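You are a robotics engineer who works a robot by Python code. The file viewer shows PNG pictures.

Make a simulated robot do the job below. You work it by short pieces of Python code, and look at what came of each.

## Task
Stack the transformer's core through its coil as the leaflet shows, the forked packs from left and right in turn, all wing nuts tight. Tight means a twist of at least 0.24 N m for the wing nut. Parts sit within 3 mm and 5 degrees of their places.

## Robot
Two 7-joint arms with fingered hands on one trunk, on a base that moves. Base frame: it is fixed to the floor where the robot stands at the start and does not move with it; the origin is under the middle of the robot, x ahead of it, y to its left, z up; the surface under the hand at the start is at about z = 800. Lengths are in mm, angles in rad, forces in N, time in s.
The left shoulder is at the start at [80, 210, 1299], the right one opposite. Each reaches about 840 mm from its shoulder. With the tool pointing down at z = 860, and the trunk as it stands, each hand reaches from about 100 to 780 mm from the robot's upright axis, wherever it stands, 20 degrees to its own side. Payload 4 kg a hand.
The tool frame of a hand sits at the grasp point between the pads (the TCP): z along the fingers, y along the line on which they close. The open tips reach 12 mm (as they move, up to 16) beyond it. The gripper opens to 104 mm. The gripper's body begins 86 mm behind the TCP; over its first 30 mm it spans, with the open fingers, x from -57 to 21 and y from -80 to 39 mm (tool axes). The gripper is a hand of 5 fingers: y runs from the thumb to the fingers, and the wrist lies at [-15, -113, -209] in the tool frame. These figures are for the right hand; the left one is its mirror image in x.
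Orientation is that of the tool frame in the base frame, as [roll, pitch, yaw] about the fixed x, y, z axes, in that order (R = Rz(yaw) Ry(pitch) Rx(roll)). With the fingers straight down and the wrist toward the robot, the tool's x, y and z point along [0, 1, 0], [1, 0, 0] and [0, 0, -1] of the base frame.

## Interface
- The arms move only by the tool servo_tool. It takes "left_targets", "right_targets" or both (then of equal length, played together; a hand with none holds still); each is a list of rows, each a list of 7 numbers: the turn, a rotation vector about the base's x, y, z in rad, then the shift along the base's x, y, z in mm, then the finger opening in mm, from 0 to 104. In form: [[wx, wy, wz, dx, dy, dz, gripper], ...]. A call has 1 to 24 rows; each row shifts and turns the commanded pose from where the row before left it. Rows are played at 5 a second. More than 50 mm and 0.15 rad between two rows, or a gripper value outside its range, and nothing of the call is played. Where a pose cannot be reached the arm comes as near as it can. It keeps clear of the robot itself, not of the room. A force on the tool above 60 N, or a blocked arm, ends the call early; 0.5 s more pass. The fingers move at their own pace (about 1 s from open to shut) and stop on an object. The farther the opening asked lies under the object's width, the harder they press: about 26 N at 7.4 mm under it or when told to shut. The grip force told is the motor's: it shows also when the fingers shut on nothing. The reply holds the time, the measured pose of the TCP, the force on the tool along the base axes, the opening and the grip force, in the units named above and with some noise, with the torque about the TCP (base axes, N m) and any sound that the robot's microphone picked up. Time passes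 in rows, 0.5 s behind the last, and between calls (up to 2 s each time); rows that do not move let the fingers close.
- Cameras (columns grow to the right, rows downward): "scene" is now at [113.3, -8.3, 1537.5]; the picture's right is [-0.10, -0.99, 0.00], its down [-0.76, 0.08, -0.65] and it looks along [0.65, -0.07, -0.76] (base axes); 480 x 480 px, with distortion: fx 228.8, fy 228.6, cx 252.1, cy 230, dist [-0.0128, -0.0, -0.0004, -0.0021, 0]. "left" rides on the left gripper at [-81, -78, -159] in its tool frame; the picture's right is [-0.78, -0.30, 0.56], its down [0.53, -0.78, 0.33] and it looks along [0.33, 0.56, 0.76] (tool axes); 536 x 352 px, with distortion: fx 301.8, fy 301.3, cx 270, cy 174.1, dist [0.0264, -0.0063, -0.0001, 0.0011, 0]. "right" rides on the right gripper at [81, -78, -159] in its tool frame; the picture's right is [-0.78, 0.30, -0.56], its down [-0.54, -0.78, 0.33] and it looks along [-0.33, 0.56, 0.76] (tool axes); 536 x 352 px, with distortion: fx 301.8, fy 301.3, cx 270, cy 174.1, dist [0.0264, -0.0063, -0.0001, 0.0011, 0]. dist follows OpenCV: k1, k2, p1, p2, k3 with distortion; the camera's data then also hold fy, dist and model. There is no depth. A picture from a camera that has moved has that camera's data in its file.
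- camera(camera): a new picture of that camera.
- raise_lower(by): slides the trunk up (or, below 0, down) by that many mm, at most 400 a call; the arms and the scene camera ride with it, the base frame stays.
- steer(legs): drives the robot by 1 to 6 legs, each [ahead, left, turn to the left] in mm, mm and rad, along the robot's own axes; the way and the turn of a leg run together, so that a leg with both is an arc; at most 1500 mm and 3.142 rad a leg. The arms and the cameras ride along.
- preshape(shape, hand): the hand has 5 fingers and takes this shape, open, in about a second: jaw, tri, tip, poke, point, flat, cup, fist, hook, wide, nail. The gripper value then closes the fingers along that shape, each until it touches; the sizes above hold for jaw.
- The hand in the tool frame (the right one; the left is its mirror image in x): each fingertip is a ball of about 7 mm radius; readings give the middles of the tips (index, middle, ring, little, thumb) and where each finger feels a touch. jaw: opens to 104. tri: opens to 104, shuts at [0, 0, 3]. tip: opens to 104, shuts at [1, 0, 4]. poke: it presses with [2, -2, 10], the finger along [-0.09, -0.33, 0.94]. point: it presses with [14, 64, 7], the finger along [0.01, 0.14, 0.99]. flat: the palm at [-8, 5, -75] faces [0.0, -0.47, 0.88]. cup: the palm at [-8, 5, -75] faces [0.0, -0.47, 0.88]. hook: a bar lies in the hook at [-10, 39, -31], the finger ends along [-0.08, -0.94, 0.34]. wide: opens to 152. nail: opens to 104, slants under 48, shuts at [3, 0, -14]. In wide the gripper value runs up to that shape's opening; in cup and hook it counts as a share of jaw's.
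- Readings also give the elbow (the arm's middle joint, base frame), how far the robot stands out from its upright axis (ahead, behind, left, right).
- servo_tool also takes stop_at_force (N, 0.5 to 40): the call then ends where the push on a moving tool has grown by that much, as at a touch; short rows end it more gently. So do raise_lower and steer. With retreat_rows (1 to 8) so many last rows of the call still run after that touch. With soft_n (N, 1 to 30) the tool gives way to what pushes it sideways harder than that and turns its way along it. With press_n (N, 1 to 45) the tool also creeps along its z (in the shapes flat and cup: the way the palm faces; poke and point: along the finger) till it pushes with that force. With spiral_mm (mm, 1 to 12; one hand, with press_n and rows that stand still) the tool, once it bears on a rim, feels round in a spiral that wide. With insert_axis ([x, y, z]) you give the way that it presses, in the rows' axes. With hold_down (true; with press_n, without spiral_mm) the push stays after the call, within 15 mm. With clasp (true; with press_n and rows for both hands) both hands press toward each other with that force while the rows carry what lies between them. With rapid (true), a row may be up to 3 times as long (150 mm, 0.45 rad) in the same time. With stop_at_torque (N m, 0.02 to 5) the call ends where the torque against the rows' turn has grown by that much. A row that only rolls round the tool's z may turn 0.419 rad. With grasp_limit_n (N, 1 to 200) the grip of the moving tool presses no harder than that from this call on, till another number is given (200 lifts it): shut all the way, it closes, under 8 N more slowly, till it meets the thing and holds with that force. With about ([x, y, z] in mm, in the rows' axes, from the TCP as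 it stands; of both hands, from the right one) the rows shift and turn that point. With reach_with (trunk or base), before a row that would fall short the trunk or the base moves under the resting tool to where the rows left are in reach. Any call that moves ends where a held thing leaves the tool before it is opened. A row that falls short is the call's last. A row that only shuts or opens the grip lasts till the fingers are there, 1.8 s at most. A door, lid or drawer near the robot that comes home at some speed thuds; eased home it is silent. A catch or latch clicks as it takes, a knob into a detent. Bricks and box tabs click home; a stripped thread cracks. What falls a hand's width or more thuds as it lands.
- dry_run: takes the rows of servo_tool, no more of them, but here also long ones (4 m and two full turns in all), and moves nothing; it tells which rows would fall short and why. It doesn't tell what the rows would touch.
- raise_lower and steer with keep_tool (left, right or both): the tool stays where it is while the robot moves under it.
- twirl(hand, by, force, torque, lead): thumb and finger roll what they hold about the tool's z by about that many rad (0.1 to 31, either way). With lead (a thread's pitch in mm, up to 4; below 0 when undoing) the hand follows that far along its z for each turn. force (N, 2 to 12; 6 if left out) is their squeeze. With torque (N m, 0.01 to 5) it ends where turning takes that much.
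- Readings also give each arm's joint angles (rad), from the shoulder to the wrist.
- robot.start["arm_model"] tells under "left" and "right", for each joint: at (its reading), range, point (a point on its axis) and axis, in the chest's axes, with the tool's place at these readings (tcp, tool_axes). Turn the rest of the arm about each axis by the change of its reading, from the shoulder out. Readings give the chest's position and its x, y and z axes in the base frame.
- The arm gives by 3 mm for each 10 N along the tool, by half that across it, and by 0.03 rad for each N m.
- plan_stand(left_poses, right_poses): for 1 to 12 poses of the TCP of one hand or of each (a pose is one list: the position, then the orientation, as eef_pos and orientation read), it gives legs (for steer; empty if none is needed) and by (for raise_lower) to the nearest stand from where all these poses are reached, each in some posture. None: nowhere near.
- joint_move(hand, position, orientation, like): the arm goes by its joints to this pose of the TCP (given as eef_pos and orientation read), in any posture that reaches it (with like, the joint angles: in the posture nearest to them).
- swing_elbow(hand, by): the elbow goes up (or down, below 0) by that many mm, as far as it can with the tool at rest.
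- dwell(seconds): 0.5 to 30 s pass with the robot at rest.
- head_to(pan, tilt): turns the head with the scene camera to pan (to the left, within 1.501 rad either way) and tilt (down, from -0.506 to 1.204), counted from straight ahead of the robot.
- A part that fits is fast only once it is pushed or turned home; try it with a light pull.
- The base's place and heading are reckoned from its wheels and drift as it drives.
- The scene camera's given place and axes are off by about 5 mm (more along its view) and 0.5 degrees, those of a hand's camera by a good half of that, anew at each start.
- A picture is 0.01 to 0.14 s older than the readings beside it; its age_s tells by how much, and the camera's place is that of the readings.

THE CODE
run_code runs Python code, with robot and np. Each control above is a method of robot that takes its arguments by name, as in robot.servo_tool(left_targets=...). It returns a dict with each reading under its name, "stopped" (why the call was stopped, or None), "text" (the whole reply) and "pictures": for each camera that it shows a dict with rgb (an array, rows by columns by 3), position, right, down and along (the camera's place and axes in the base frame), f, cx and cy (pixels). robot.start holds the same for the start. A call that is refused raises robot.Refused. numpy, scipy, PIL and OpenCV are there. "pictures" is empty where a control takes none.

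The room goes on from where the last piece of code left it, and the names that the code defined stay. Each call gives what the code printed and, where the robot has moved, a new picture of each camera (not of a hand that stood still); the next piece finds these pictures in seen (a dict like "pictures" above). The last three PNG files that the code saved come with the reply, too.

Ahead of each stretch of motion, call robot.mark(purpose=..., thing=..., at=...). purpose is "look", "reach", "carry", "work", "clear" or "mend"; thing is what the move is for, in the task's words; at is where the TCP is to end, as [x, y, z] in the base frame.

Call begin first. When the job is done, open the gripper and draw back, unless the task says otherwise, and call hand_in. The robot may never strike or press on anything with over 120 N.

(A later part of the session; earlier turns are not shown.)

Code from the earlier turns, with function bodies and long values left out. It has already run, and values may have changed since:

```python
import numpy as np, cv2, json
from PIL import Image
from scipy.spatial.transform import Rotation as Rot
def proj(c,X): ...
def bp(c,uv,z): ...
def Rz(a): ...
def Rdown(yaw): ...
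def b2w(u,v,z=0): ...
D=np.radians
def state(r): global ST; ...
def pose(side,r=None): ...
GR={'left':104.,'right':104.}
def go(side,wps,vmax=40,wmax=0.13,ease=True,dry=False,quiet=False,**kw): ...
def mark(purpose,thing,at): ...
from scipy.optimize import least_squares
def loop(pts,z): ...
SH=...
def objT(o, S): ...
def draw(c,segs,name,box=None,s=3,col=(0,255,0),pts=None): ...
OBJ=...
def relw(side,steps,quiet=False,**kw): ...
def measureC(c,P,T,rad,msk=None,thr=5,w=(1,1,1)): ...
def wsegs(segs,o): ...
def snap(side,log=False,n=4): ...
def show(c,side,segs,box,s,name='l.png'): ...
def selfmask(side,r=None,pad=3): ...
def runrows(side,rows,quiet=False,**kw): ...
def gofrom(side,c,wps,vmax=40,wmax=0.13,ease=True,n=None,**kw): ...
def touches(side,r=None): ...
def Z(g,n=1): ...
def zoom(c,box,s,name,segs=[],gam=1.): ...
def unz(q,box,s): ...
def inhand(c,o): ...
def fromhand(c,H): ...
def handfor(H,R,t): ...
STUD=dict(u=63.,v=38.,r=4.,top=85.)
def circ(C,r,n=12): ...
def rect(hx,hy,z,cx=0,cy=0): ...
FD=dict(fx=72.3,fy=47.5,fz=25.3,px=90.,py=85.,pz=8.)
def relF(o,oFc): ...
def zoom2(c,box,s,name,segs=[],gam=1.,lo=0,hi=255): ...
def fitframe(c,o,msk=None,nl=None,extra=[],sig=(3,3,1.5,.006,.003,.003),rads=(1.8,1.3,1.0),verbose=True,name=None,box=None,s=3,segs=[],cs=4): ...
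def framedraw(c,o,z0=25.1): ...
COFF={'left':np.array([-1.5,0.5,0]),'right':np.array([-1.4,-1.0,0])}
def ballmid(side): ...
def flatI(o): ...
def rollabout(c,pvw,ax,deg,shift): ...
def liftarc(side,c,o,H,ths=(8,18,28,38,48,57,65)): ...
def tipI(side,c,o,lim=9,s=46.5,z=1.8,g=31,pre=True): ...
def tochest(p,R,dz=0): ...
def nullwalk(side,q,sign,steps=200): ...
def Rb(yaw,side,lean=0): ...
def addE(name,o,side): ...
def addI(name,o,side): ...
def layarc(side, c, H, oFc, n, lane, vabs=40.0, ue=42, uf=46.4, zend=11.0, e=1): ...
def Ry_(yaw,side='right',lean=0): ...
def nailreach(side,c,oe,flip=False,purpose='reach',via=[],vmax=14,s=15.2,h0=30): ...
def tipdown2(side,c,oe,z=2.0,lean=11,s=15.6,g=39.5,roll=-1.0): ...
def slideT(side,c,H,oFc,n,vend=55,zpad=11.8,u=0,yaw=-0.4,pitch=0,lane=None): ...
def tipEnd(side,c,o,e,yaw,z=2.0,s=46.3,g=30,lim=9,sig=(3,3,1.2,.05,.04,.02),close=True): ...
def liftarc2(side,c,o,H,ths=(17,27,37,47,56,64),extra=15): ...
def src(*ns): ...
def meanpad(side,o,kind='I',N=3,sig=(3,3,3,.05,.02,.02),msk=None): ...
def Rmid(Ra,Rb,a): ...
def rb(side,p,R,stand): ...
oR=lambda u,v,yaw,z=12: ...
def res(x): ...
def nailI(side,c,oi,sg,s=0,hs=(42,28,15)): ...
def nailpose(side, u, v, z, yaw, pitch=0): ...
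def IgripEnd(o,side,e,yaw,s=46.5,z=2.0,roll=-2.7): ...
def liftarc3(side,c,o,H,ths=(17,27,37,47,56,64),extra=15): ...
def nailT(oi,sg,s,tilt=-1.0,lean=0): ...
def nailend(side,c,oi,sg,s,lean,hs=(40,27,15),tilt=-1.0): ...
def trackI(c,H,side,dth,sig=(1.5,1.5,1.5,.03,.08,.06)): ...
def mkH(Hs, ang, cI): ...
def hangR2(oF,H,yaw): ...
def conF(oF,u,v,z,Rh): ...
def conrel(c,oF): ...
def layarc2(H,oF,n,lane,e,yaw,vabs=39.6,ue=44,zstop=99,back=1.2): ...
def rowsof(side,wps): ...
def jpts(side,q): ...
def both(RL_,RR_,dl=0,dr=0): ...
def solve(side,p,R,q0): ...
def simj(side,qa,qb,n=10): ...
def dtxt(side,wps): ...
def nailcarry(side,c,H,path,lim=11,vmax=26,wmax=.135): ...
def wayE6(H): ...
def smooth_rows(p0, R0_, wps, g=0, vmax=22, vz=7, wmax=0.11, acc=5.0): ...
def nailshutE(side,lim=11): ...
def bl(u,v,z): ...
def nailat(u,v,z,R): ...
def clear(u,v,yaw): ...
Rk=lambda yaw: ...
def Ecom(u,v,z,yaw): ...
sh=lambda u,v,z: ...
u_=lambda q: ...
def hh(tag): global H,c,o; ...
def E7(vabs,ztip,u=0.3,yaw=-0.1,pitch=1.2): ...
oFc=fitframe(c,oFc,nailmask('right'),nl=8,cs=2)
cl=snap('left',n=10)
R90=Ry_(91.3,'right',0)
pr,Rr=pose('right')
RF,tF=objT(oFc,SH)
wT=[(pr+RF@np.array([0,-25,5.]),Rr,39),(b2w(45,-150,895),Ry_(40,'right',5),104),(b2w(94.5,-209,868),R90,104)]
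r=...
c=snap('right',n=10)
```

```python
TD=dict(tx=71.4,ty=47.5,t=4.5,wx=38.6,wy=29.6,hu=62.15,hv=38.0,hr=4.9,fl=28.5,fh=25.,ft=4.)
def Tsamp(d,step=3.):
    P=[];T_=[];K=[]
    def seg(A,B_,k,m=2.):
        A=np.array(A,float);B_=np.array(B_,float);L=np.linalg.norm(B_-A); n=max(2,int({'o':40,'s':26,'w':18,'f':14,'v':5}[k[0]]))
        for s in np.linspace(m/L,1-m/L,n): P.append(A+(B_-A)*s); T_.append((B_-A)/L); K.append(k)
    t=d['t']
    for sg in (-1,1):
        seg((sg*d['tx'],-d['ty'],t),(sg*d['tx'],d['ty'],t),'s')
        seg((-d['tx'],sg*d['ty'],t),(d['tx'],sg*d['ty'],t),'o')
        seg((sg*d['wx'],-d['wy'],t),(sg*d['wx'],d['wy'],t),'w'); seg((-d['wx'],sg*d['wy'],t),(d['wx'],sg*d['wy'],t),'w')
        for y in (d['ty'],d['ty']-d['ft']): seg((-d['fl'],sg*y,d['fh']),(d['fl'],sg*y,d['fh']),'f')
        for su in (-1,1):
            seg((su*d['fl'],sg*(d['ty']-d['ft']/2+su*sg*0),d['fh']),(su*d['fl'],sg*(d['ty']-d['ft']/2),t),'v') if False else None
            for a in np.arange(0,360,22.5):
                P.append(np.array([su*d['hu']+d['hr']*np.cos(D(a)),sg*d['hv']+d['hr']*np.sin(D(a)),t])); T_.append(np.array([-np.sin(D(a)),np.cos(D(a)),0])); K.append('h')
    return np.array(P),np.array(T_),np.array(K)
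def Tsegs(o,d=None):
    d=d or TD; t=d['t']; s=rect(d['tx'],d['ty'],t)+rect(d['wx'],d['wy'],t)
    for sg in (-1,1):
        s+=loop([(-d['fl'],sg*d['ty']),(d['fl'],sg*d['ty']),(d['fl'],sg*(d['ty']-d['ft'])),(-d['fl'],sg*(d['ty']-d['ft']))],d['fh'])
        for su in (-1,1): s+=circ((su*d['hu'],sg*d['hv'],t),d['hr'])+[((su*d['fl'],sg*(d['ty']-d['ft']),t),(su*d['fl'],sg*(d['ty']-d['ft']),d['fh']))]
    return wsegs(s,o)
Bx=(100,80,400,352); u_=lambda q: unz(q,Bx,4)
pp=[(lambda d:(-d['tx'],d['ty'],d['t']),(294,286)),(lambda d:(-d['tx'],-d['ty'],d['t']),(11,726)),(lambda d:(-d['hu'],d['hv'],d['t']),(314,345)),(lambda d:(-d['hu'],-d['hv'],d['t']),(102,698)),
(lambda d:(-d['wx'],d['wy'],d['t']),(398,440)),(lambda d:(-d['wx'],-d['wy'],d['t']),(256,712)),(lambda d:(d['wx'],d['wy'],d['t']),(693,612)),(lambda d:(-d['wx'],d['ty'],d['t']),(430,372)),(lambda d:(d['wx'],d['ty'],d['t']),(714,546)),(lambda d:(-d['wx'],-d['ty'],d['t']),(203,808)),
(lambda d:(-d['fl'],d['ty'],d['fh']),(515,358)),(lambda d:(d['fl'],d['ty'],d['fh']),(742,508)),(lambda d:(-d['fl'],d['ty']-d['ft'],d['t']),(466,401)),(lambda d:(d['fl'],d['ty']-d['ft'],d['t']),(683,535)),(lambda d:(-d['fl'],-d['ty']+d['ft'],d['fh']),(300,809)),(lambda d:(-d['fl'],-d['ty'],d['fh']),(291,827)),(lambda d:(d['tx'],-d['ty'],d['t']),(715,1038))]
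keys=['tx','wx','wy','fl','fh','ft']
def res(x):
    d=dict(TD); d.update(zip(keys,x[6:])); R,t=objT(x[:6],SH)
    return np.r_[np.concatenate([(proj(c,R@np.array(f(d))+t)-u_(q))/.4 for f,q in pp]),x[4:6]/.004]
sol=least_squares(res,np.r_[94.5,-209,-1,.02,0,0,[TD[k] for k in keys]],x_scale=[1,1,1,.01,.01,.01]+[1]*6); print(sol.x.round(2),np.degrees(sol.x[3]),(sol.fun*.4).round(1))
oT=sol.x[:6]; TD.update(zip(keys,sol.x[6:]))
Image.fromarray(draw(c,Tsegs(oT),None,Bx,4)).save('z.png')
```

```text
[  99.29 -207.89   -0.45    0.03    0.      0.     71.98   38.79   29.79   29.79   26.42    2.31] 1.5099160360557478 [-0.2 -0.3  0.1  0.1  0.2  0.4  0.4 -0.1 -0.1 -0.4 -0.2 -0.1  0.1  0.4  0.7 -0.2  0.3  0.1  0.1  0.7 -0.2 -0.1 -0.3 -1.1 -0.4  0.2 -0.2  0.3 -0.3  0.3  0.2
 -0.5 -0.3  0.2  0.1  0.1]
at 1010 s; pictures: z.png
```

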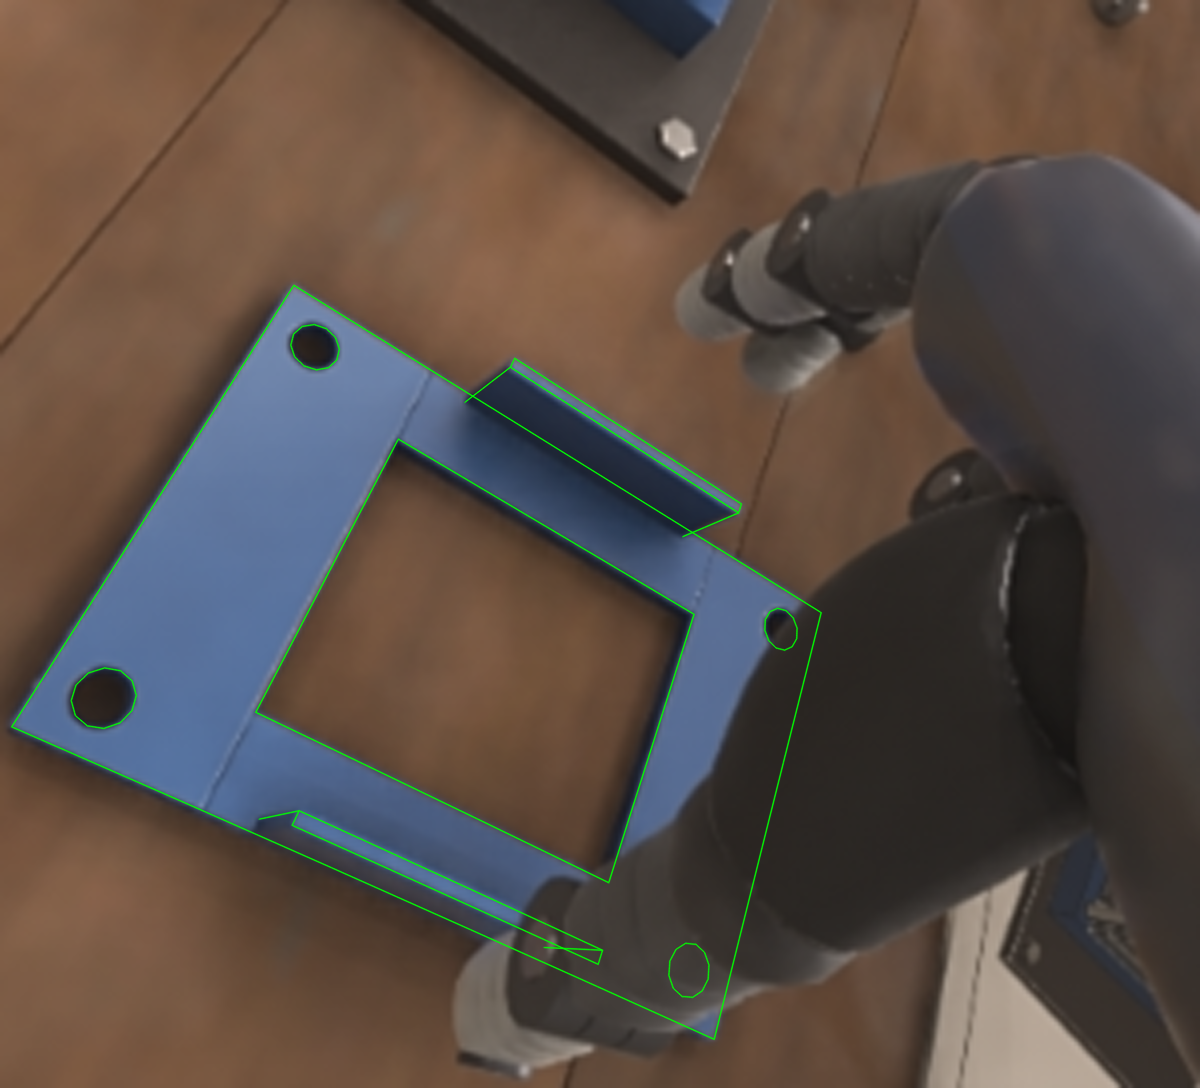

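```python
def Tmask(c,o,m=None,pad=3,flanges_only=False,d=None):
    d=d or TD; m=np.zeros((352,536),np.uint8) if m is None else m.copy(); R,t=objT(o,SH)
    def box(x0,x1,y0,y1,z0,z1):
        q=proj(c,np.array([(x,y,z) for x in (x0,x1) for y in (y0,y1) for z in (z0,z1)])@R.T+t); h=cv2.convexHull(np.round(q).astype(np.int32)); cv2.fillPoly(m,[h],1)
        if pad: cv2.polylines(m,[h],True,1,2*pad)
    for sg in (-1,1):
        box(-d['fl'],d['fl'],sg*d['ty'],sg*(d['ty']-d['ft']),d['t'],d['fh'])
        if not flanges_only: box(-d['tx'],d['tx'],sg*d['ty'],sg*d['wy'],0,d['t']); box(sg*d['tx'],sg*d['wx'],-d['ty'],d['ty'],0,d['t'])
    return m
def fitT(c,o,msk,sig=(3,3,3,.05,.03,.03),rads=(3,2,1.3,1.0),keys=[],verbose=True):
    o=np.array(o,float); mu=o.copy(); sig=np.array(sig,float); d=dict(TD); x=np.r_[o,[d[k] for k in keys]]
    for rad in rads:
        d.update(zip(keys,x[6:])); P,T_,K=Tsamp(d); R,t=objT(x[:6],SH); W=P@R.T+t; uv=np.round(proj(c,W)).astype(int); ok=(uv[:,0]>=0)&(uv[:,0]<536)&(uv[:,1]>=0)&(uv[:,1]<352)
        fm=Tmask(c,x[:6],pad=2,flanges_only=True,d=d); j=np.where(ok)[0]; ok[j]=(fm[uv[j,1],uv[j,0]]==0)|(K[j]=='f')
        j=np.where(ok)[0]; i,m,n=measureC(c,W[j],T_[j]@R.T,rad,msk,w=(.2,.5,2)); j=j[i]
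        def res(x):
            dd=dict(d); dd.update(zip(keys,x[6:])); Q=Tsamp(dd)[0][j] if keys else P[j]; R,t=objT(x[:6],SH); r=((proj(c,Q@R.T+t)-m)*n).sum(1); s_=0.3 if rad<2 else .7
            return np.r_[np.sign(r)*s_*np.sqrt(np.log1p((r/s_)**2))/0.4,(x[:6]-mu)/sig]
        sol=least_squares(res,x,x_scale=[1,1,1,.01,.01,.01]+[1]*len(keys)); x=sol.x
    sd=np.sqrt(np.diag(np.linalg.inv(sol.jac.T@sol.jac)))
    if verbose: print('T',x[:3].round(2),np.degrees(x[3:6]).round(2),dict(zip(keys,x[6:].round(2))),'n',len(j),'med',(np.median(np.abs(sol.fun[:-6]))*.4).round(2),'sd',sd[:3].round(2),np.degrees(sd[3:6]).round(2))
    if keys: TD.update(zip(keys,map(float,x[6:])))
    return x[:6]
TD.update(tx=72.,wx=38.7,wy=29.6,fl=30.,fh=26.4,ft=2.5)
oT=fitT(c,oT,selfmask('right'),sig=(3,3,3,.05,.004,.004),keys=['tx','ty','wx','wy','hr','fh','ft'])
Image.fromarray(draw(c,Tsegs(oT),None,Bx,4)).save('z.png'); print(TD)
R,t=objT(oT,SH); print('bench under T by the inner wall foot',[ (R.T@(bp(c,u_(q),t[2]+z)-t)).round(1) for z in (-1,0,1) for q in [(660,760)]])
```

```text
T [  98.96 -208.18   -0.05] [1.5  0.01 0.05] {'tx': np.float64(71.92), 'ty': np.float64(47.4), 'wx': np.float64(38.79), 'wy': np.float64(29.61), 'hr': np.float64(4.92), 'fh': np.float64(26.42), 'ft': np.float64(2.66)} n 193 med 0.06 sd [0.09 0.12 0.32] [0.06 0.18 0.14]
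{'tx': 71.91762648338978, 'ty': 47.400640279122165, 't': 4.5, 'wx': 38.78709291841269, 'wy': 29.614323249883885, 'hu': 62.15, 'hv': 38.0, 'hr': 4.915037707543243, 'fl': 30.0, 'fh': 26.41572882729066, 'ft': 2.664198429892087}
bench under T by the inner wall foot [array([44.9, -1.3, -1. ]), array([44.3, -1.7,  0. ]), array([43.7, -2. ,  1. ])]
at 1010 s; pictures: z.png
```

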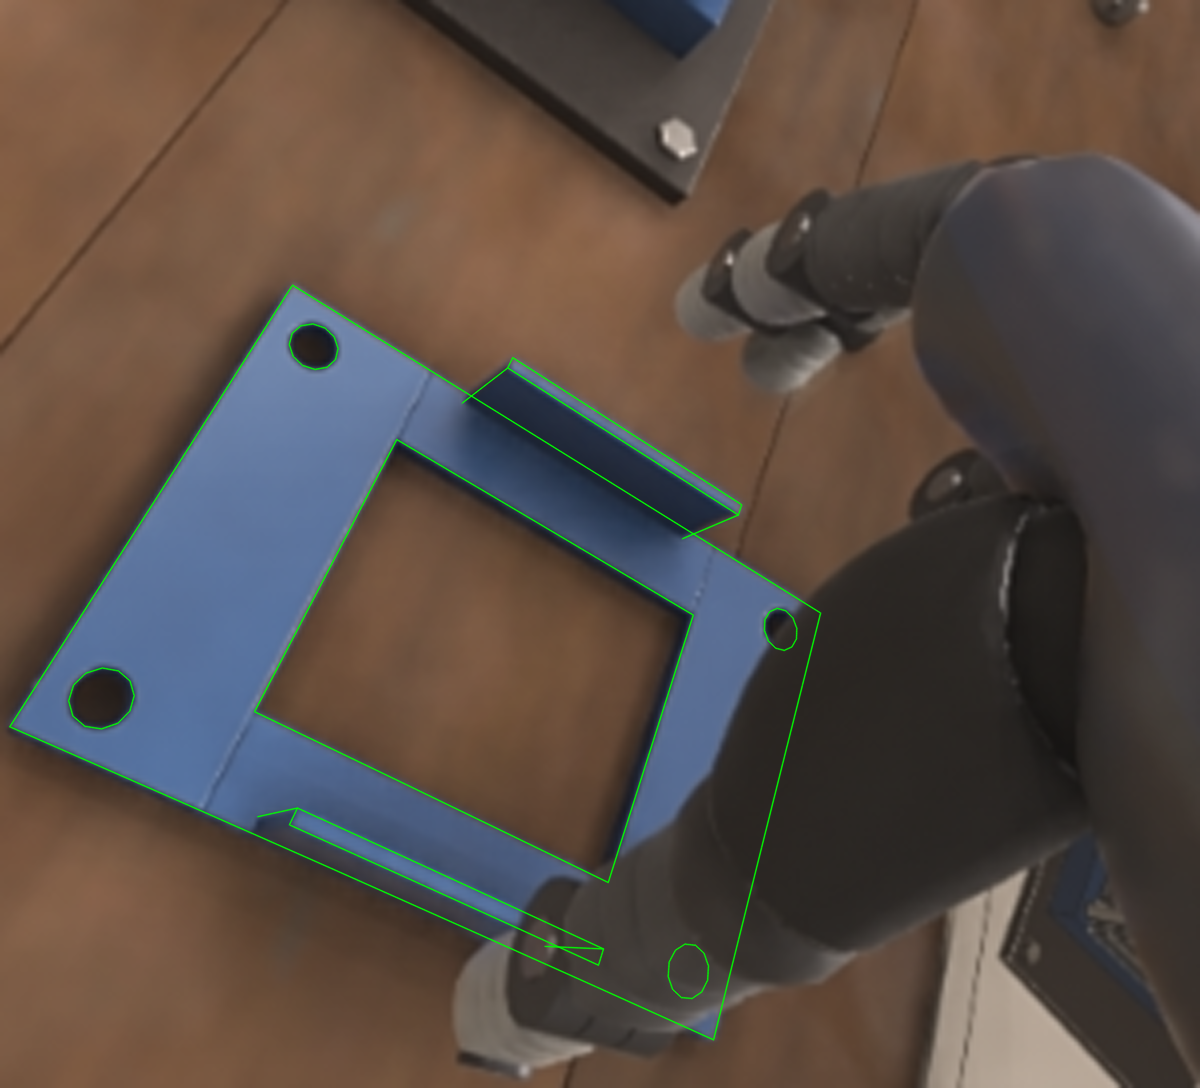

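```python
def Tgrip(oT,z,ym=-1.0):
    R,t=objT(flatI(oT),SH); t=objT(oT,SH)[1]; Rg=R@Rdown(np.pi/2); return R@np.array([0,0,z])+t-Rg@np.array([-1.6,ym,3.0]),Rg
pg,Rg=Tgrip(oT,42)
r=gofrom('right',c,[(pg,Rg,104)],vmax=9); print(r['right_fingertips'],r['right_gripper_width'])
c=snap('right',n=6); oT=fitT(c,oT,selfmask('right'),sig=(3,3,3,.05,.01,.01)); H=inhand(c,oT)
print('tips in T',[(H[0].T@(np.array(r['right_fingertips'][i])+COFF['right']-H[1])).round(1) for i in (0,1,4)])
show(c,'right',Tsegs(oT),(60,60,400,352),3)
```

```text
right p [ 770.1 -361.5  846.9] bench [  95.73 -204.49  846.9 ] yaw 91.57 zaxis [ 0.01 -0.   -1.  ] F [-0.1, 0.6, -0.6] M [0.01, 0.0, -0.03] w 95.1 gf 0.0
t 1013.5 stopped: None ["right joints allow a turn about the tool's z of: [3.142, -0.175]", 'stops so far: 1']
[[8.5, 59.1, 2.3], [-8.9, 58.6, 3.5], [-24.9, -7.1, -55.8], [-36.4, -9.7, -61.9], [-0.6, -59.1, 2.2]] 95.1
T [  97.53 -208.58    1.12] [ 1.52 -0.03  0.15] {} n 179 med 0.07 sd [0.05 0.1  0.22] [0.06 0.17 0.15]
tips in T [array([-8.4, 59.5, 43.3]), array([ 9. , 59. , 42.2]), array([  0.8, -58.7,  43.7])]
at 1014 s; pictures: scene, right, l.png
```

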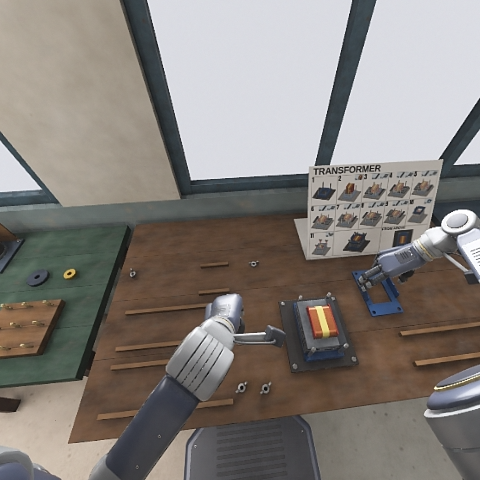

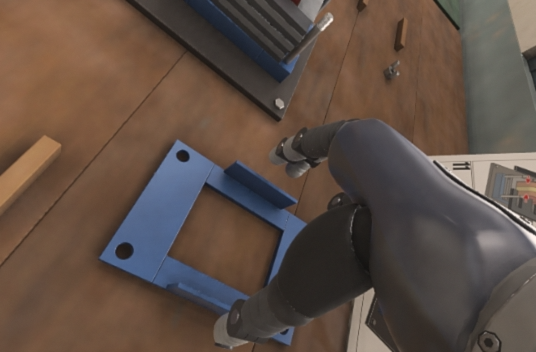

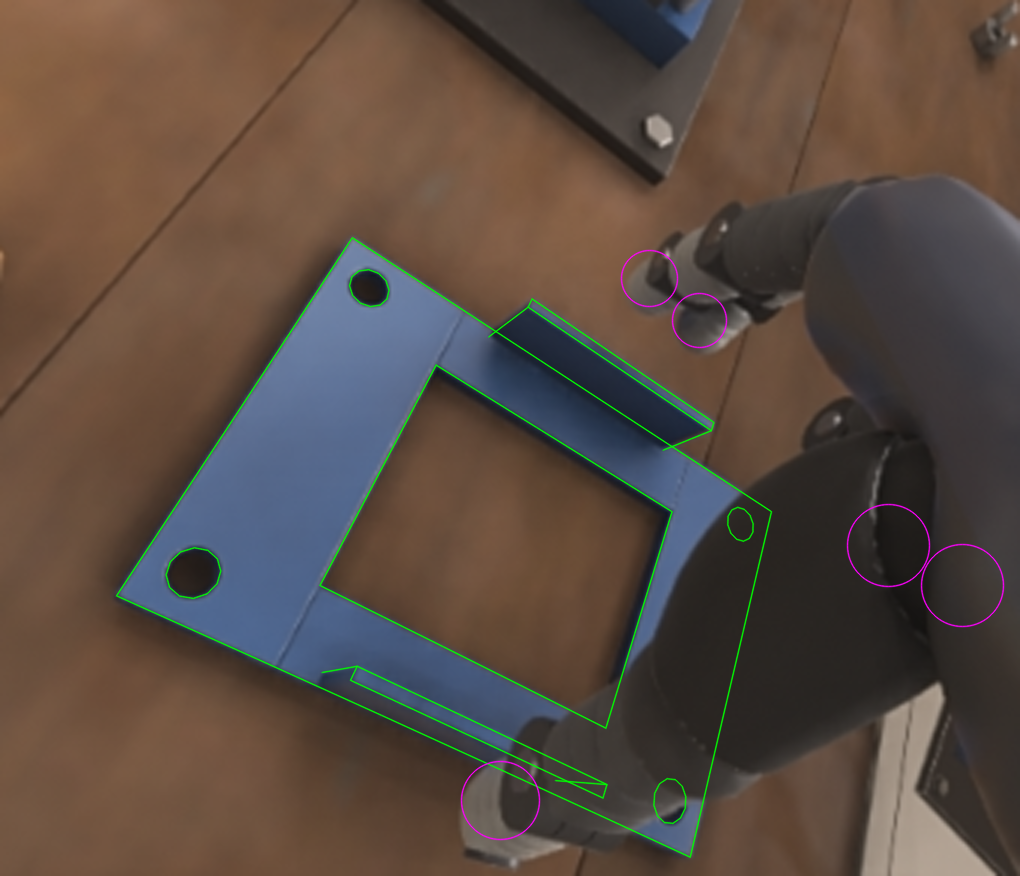

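```python
pg,Rg=Tgrip(oT,17,ym=-1.0)
r=gofrom('right',c,[(pg,Rg,104)],vmax=5,stop_at_force=4); touches('right',r)
c=snap('right',n=6); oT=fitT(c,oT,selfmask('right'),sig=(3,3,3,.05,.01,.01)); H=inhand(c,oT)
print('tips in T',[(H[0].T@(np.array(r['right_fingertips'][i])+COFF['right']-H[1])).round(1) for i in (0,1,4)])
if not r['stopped']:
    r=runrows('right',Z(0,1),grasp_limit_n=24); print(r['right_fingertips'])
    c=snap('right',n=6); oT=fitT(c,oT,selfmask('right'),sig=(3,3,3,.05,.02,.02)); H=inhand(c,oT)
    print('touch in T',[None if t_ is None else (H[0].T@(np.array(t_)+COFF['right']-H[1])).round(1) for t_ in r['right_touch']])
show(c,'right',Tsegs(oT),(60,60,400,352),3)
```

```text
right p [ 768.9 -361.7  820.1] bench [  94.58 -204.87  820.1 ] yaw 91.57 zaxis [ 0.01 -0.   -1.  ] F [-0.2, 1.3, 0.6] M [0.0, -0.02, 0.01] w 95.1 gf 0.0
t 1017.8 stopped: None ["right joints allow a turn about the tool's z of: [3.142, -0.175]", 'stops so far: 1']
T [  98.49 -207.62   -0.54] [ 1.41 -0.14  0.14] {} n 154 med 0.06 sd [0.05 0.08 0.15] [0.05 0.13 0.13]
tips in T [array([-9.5, 59.8, 17.1]), array([ 7.9, 59.3, 16. ]), array([ -0.3, -58.4,  17.3])]
right p [ 770.3 -362.9  819.3] bench [  96.14 -205.84  819.3 ] yaw 91.57 zaxis [ 0.01 -0.   -1.  ] F [0.0, -1.2, 0.0] M [0.13, -0.03, -0.04] w 88.4 gf 24.2
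t 1019.5 stopped: None ['left_mean force: [0.17, -0.03, -0.19]', 'right_mean force: [-0.18, -0.42, 0.14]', 'right_touch: [[8.7, 48.0, -2.5], [-8.7, 48.1, 3.9], -, -, [0.2, -47.0, -7.0]]', "right joints allow a turn about the tool's z of: [3.142, -0.175]", 'stops so far: 1']
[[8.5, 53.1, 3.1], [-9.6, 53.4, 3.7], [-24.8, -6.7, -56.9], [-36.5, -8.2, -64.1], [-0.1, -51.9, 3.9]]
T [  97.24 -208.5     0.39] [ 1.42 -0.14  0.02] {} n 155 med 0.09 sd [0.05 0.08 0.14] [0.05 0.14 0.13]
touch in T [array([-9.7, 47.6, 21.9]), array([ 7.7, 47.7, 15.6]), None, None, array([ -1.2, -47.4,  26.4])]
at 1020 s; pictures: scene, right, l.png
```

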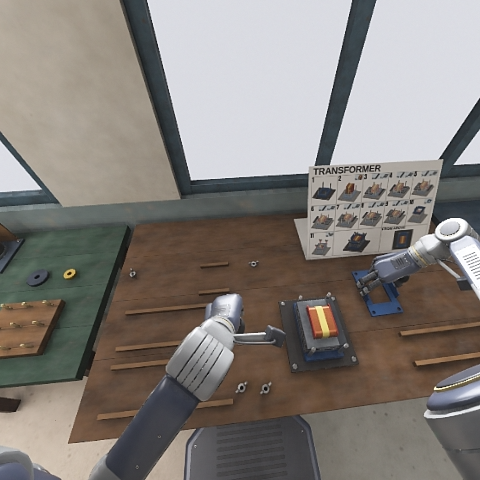

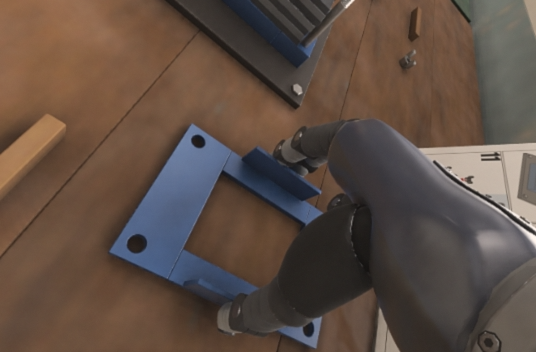

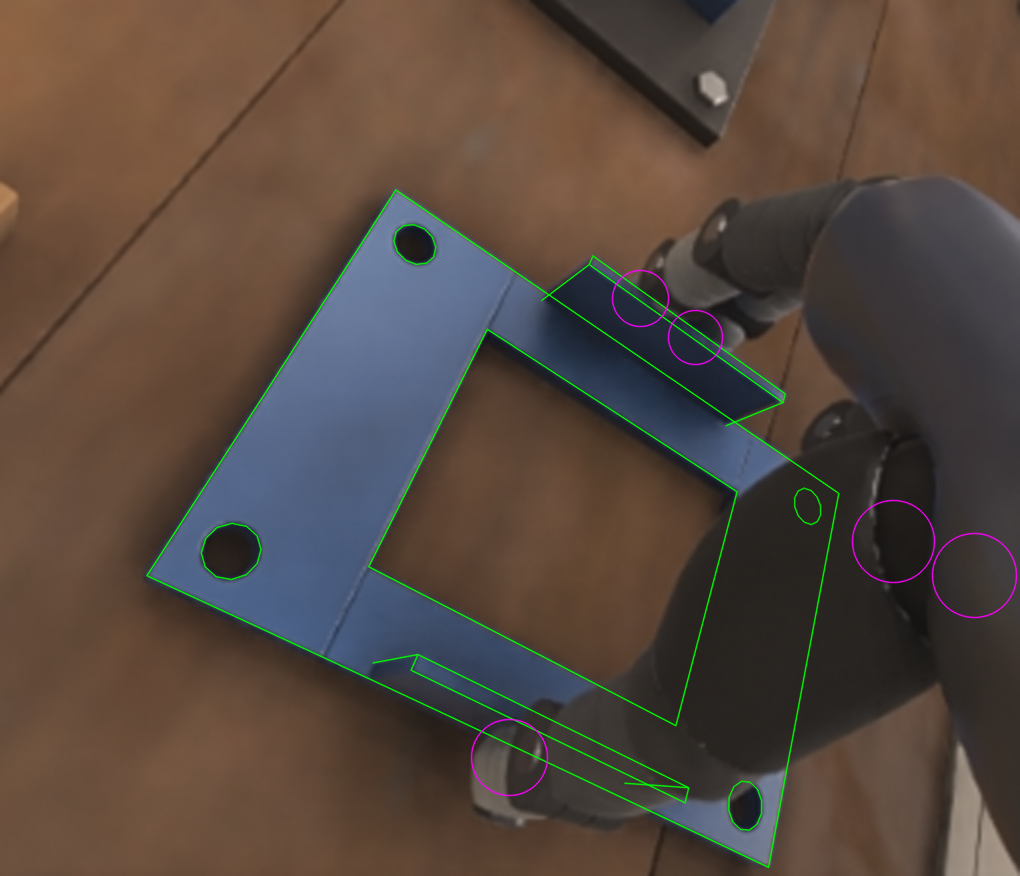

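```python
def hT(tag,msk=None,sig=(2,2,2,.04,.05,.05)):
    global c,oT,H
    c=snap('right',n=6); oT=fitT(c,fromhand(c,H),selfmask('right') if msk is None else msk,sig=sig,verbose=True); H=inhand(c,oT)
    print(tag,'t',ST['clock'],'T in hand',H[1].round(2),np.degrees(Rot.from_matrix(Rdown(np.pi/2)@H[0]).as_rotvec()).round(2),'F',ST['right_ft_force'],ST['right_moment'],ST['right_gripper_force'],ST.get('right_touch'))
hT('shut')
mark('carry','top frame',b2w(0,7,886))
r=relw('right',[(0,0,3),(0,0,7)],quiet=True); hT('lifted')
show(c,'right',Tsegs(oT),(60,60,400,352),3)
```

```text
T [  97.24 -208.5     0.39] [ 1.42 -0.15  0.02] {} n 155 med 0.08 sd [0.05 0.08 0.14] [0.05 0.14 0.14]
shut t 1019.5 T in hand [-2.3  -0.58 19.4 ] [-0.05  0.16 -0.03] F [0.0, -1.2, 0.0] [0.13, -0.03, -0.04] 24.2 [[8.7, 48.0, -2.5], [-8.7, 48.1, 3.9], None, None, [0.2, -47.0, -7.0]]
T [  97.01 -206.22   11.8 ] [ 1.58 -0.41  0.72] {} n 155 med 0.08 sd [0.05 0.08 0.15] [0.05 0.14 0.14]
lifted t 1020.5 T in hand [-1.97  0.09 19.38] [-0.23  0.79  0.11] F [-0.8, -0.4, -5.6] [0.02, -0.02, -0.01] 24.1 [[8.6, 49.7, -0.8], [-7.9, 49.1, 3.9], None, None, [0.2, -46.3, -7.4]]
at 1021 s; pictures: scene, right, l.png
```

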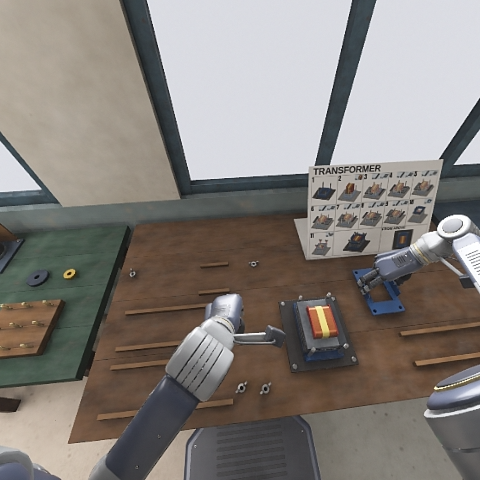

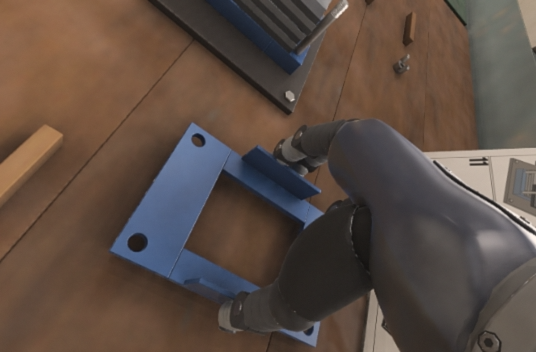

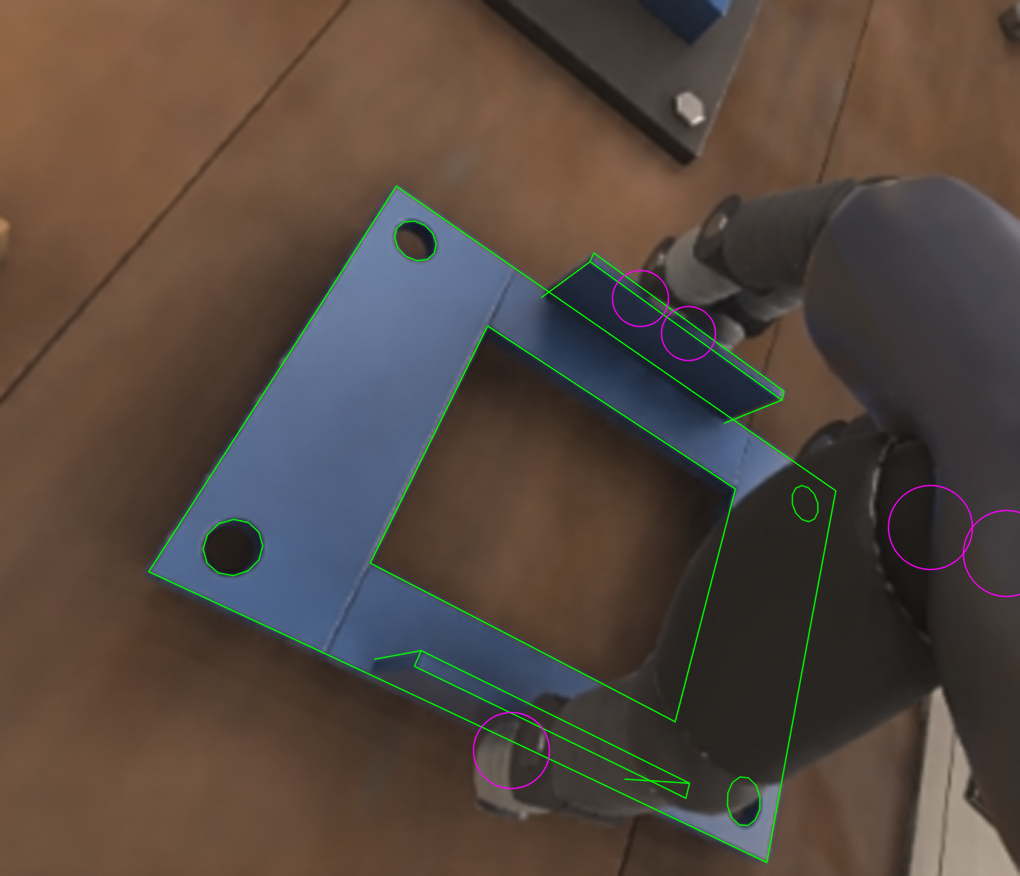

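```python
oFc=np.array([0.5,6.0,-1.0,D(.5),0,0])
def TF(u,v,z,yaw=0): 
    RF,tF=objT(oFc,SH); return handfor(H,RF@Rz(D(yaw)),RF@np.array([u,v,z])+tF)
w1=[(c['hp']+[0,0,8],c['hR'],0),(*TF(50,-108,99),0)]
rows=smooth_rows(c['hp'],c['hR'],w1,0,vmax=20,vz=10,wmax=.06,acc=4.); print(len(rows))
r=runrows('right',rows,quiet=True); print(r['stopped']); hT('beside')
show(c,'right',Tsegs(oT)+framedraw(c,oFc),(0,0,400,352),3)
```

```text
12
None
T [  52.23 -101.04   98.14] [0.29 0.14 0.3 ] {} n 154 med 0.12 sd [0.06 0.08 0.15] [0.05 0.14 0.14]
beside t 1023.3 T in hand [-1.62  0.02 19.37] [-0.34  1.07 -0.24] F [-0.9, 0.2, -4.8] [0.01, -0.02, 0.0] 23.6 [[9.2, 49.0, -1.4], [-9.1, 48.6, 4.0], None, None, [1.6, -45.6, -6.3]]
at 1023 s; pictures: scene, right, l.png
```

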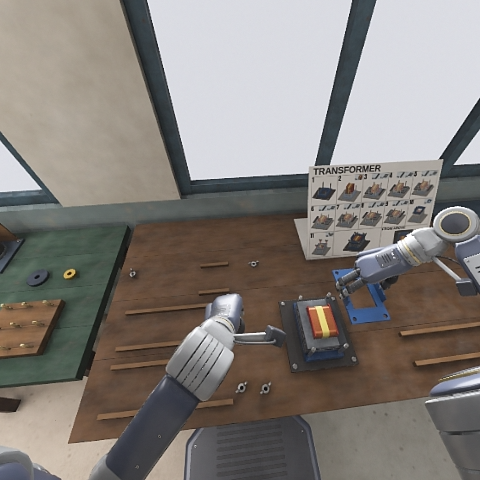

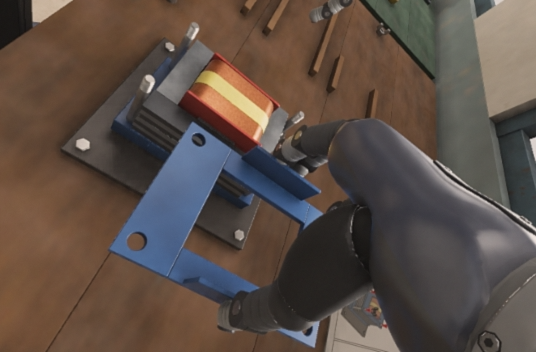

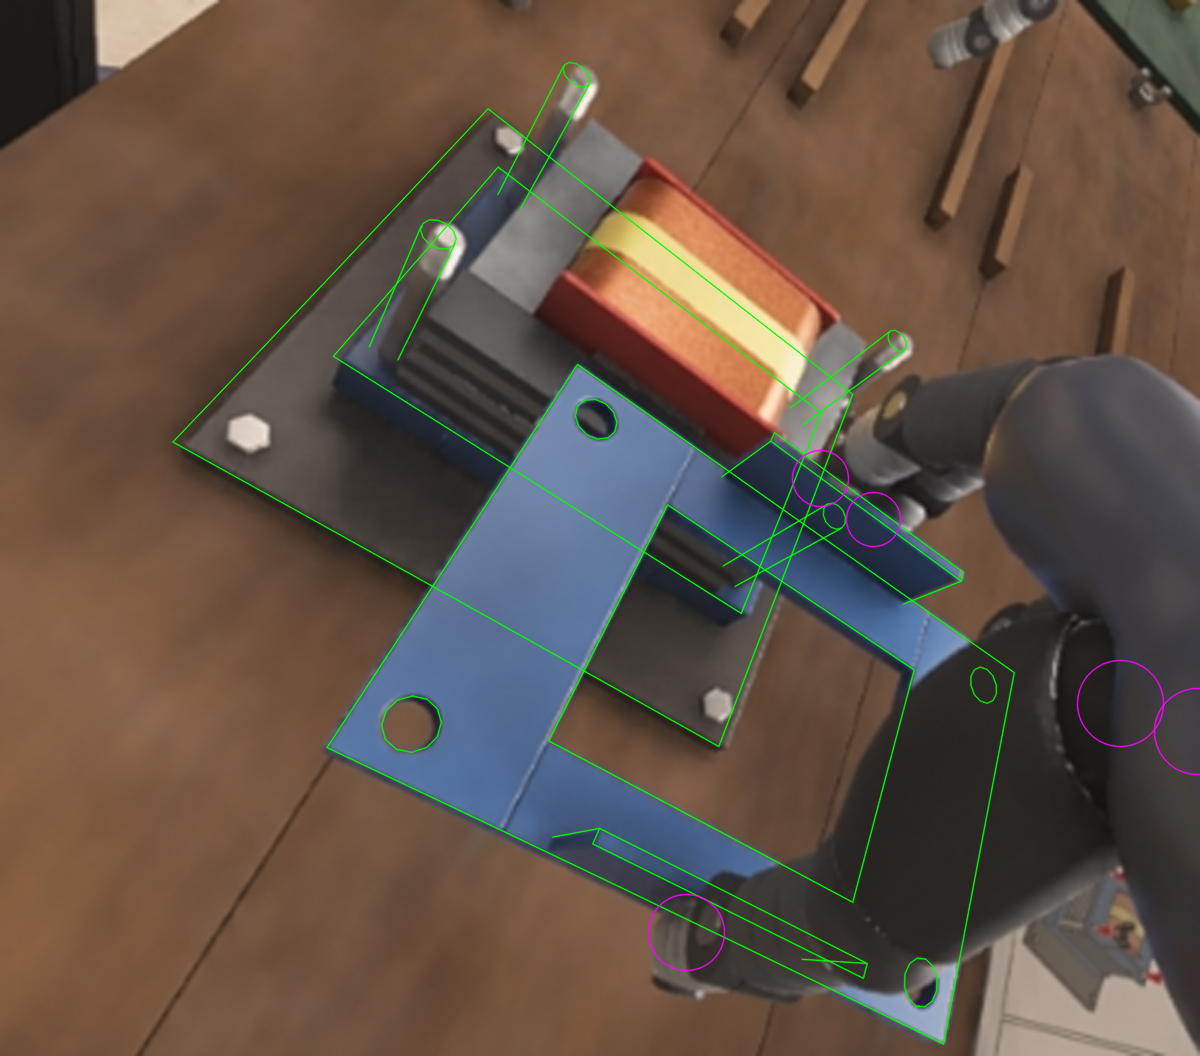

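```python
oFc=fitframe(c,oFc,Tmask(c,oT,selfmask('right')),nl=8,cs=5); oFc=fitframe(c,oFc,Tmask(c,oT,selfmask('right')),nl=8,cs=0); print('rel',relF(oT,oFc))
w2=[(*TF(3,-8,98),0),(*TF(0,0,93),0)]
rows=smooth_rows(c['hp'],c['hR'],w2,0,vmax=16,vz=4,wmax=.05,acc=4.); print(len(rows))
r=runrows('right',rows,quiet=True); print(r['stopped']); hT('over')
oFc=fitframe(c,oFc,Tmask(c,oT,selfmask('right')),nl=8,cs=3); print('rel',relF(oT,oFc))
show(c,'right',Tsegs(oT)+framedraw(c,oFc),(0,40,400,352),3)
```

```text
frame [3.29 6.02 0.37] [ 0.41  0.03 -0.21] n 213 / 230 med 0.11 sd [0.06 0.14 0.27]
frame [3.31 6.01 0.43] [ 0.39  0.06 -0.25] n 217 / 233 med 0.11 sd [0.06 0.14 0.26]
rel [  48.61 -107.28   97.61   -0.1     0.55    0.08]
12
None
T [ 2.72  4.15 91.53] [ 0.61 -0.01 -0.35] {} n 154 med 0.1 sd [0.06 0.08 0.15] [0.05 0.14 0.14]
over t 1025.9 T in hand [-2.21  0.09 19.6 ] [-0.41  0.77  0.19] F [-0.3, 0.4, -4.9] [0.0, -0.01, -0.01] 23.9 [[9.6, 49.0, -0.6], [-8.9, 49.1, 3.9], None, None, [0.2, -45.7, -6.8]]
frame [ 1.95  6.71 -0.71] [ 0.44  0.08 -0.25] n 100 / 103 med 0.1 sd [0.07 0.11 0.6 ]
rel [ 1.16 -2.43 92.24  0.17 -0.09 -0.09]
at 1026 s; pictures: scene, right, l.png
```

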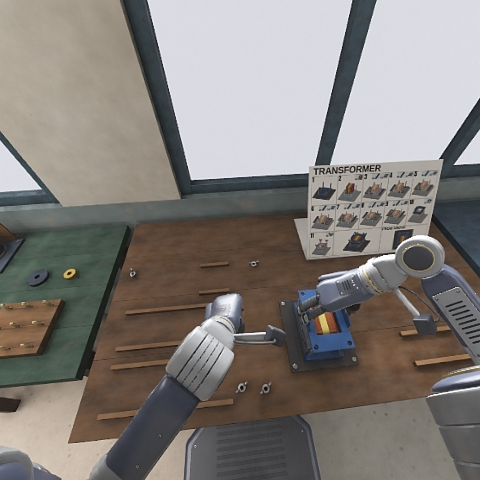

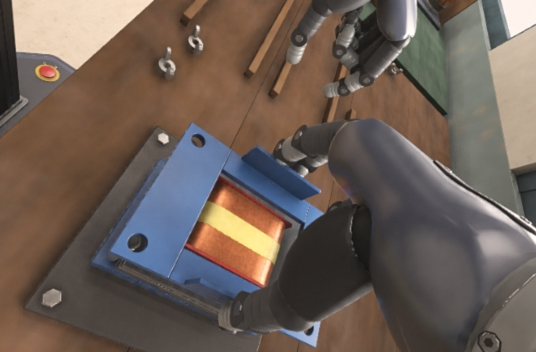

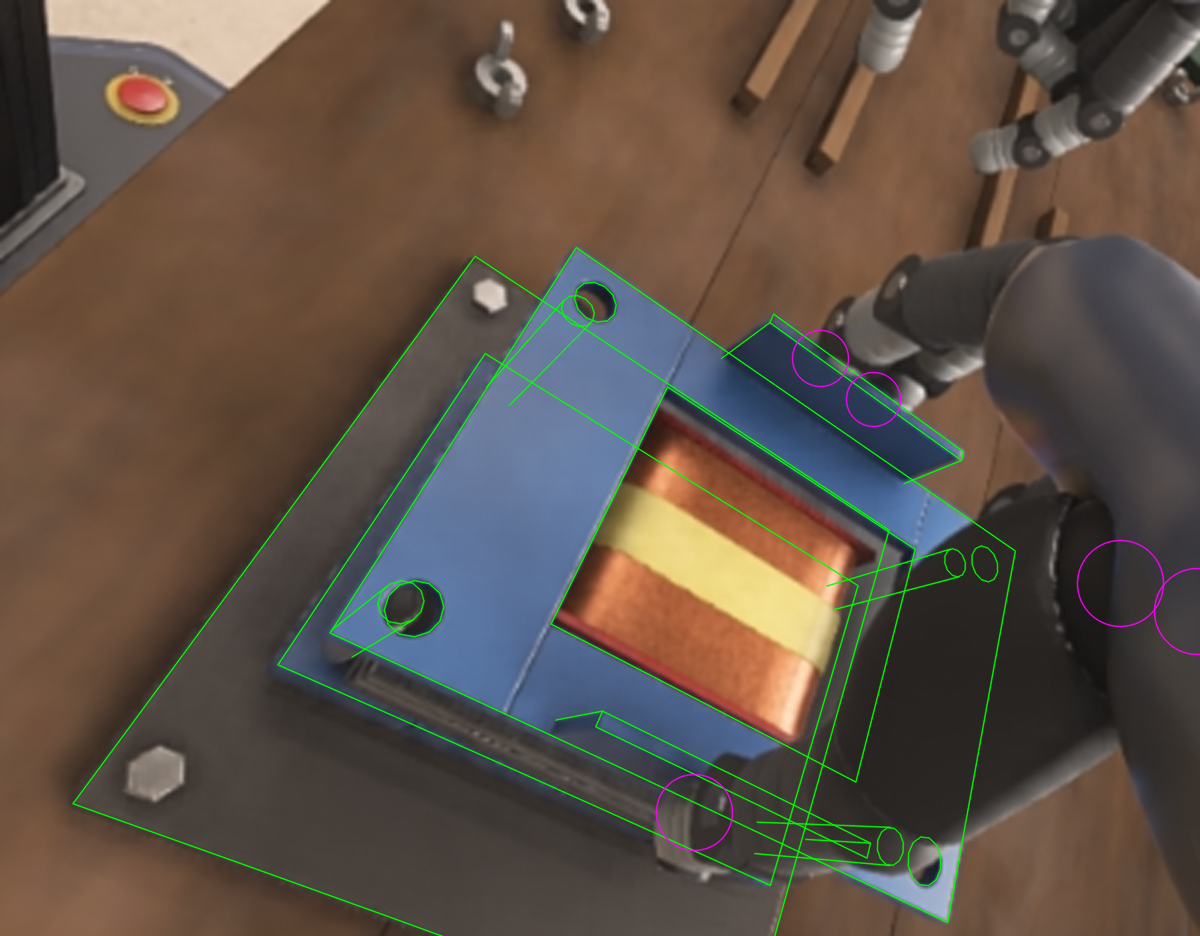

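```python
c=snap('right',n=12); cl=snap('left',n=10)
RF,tF=objT(oFc,SH); stud=lambda o: wsegs(sum([circ((a*62.15,b*38,85.5),4) for a in (-1,1) for b in (-1,1)],[]),o)
zoom2(c,(118,222,158,262),16,'z1.png',stud(oFc)+Tsegs(oT),gam=.6,lo=5,hi=160)
zoom2(c,(178,120,218,160),16,'z2.png',stud(oFc)+Tsegs(oT),gam=.6,lo=5,hi=160)
zoom(cl,(400,10,536,200),6,'z3.png',gam=.7)
```

```text
at 1026 s; pictures: z1.png, z2.png, z3.png
```

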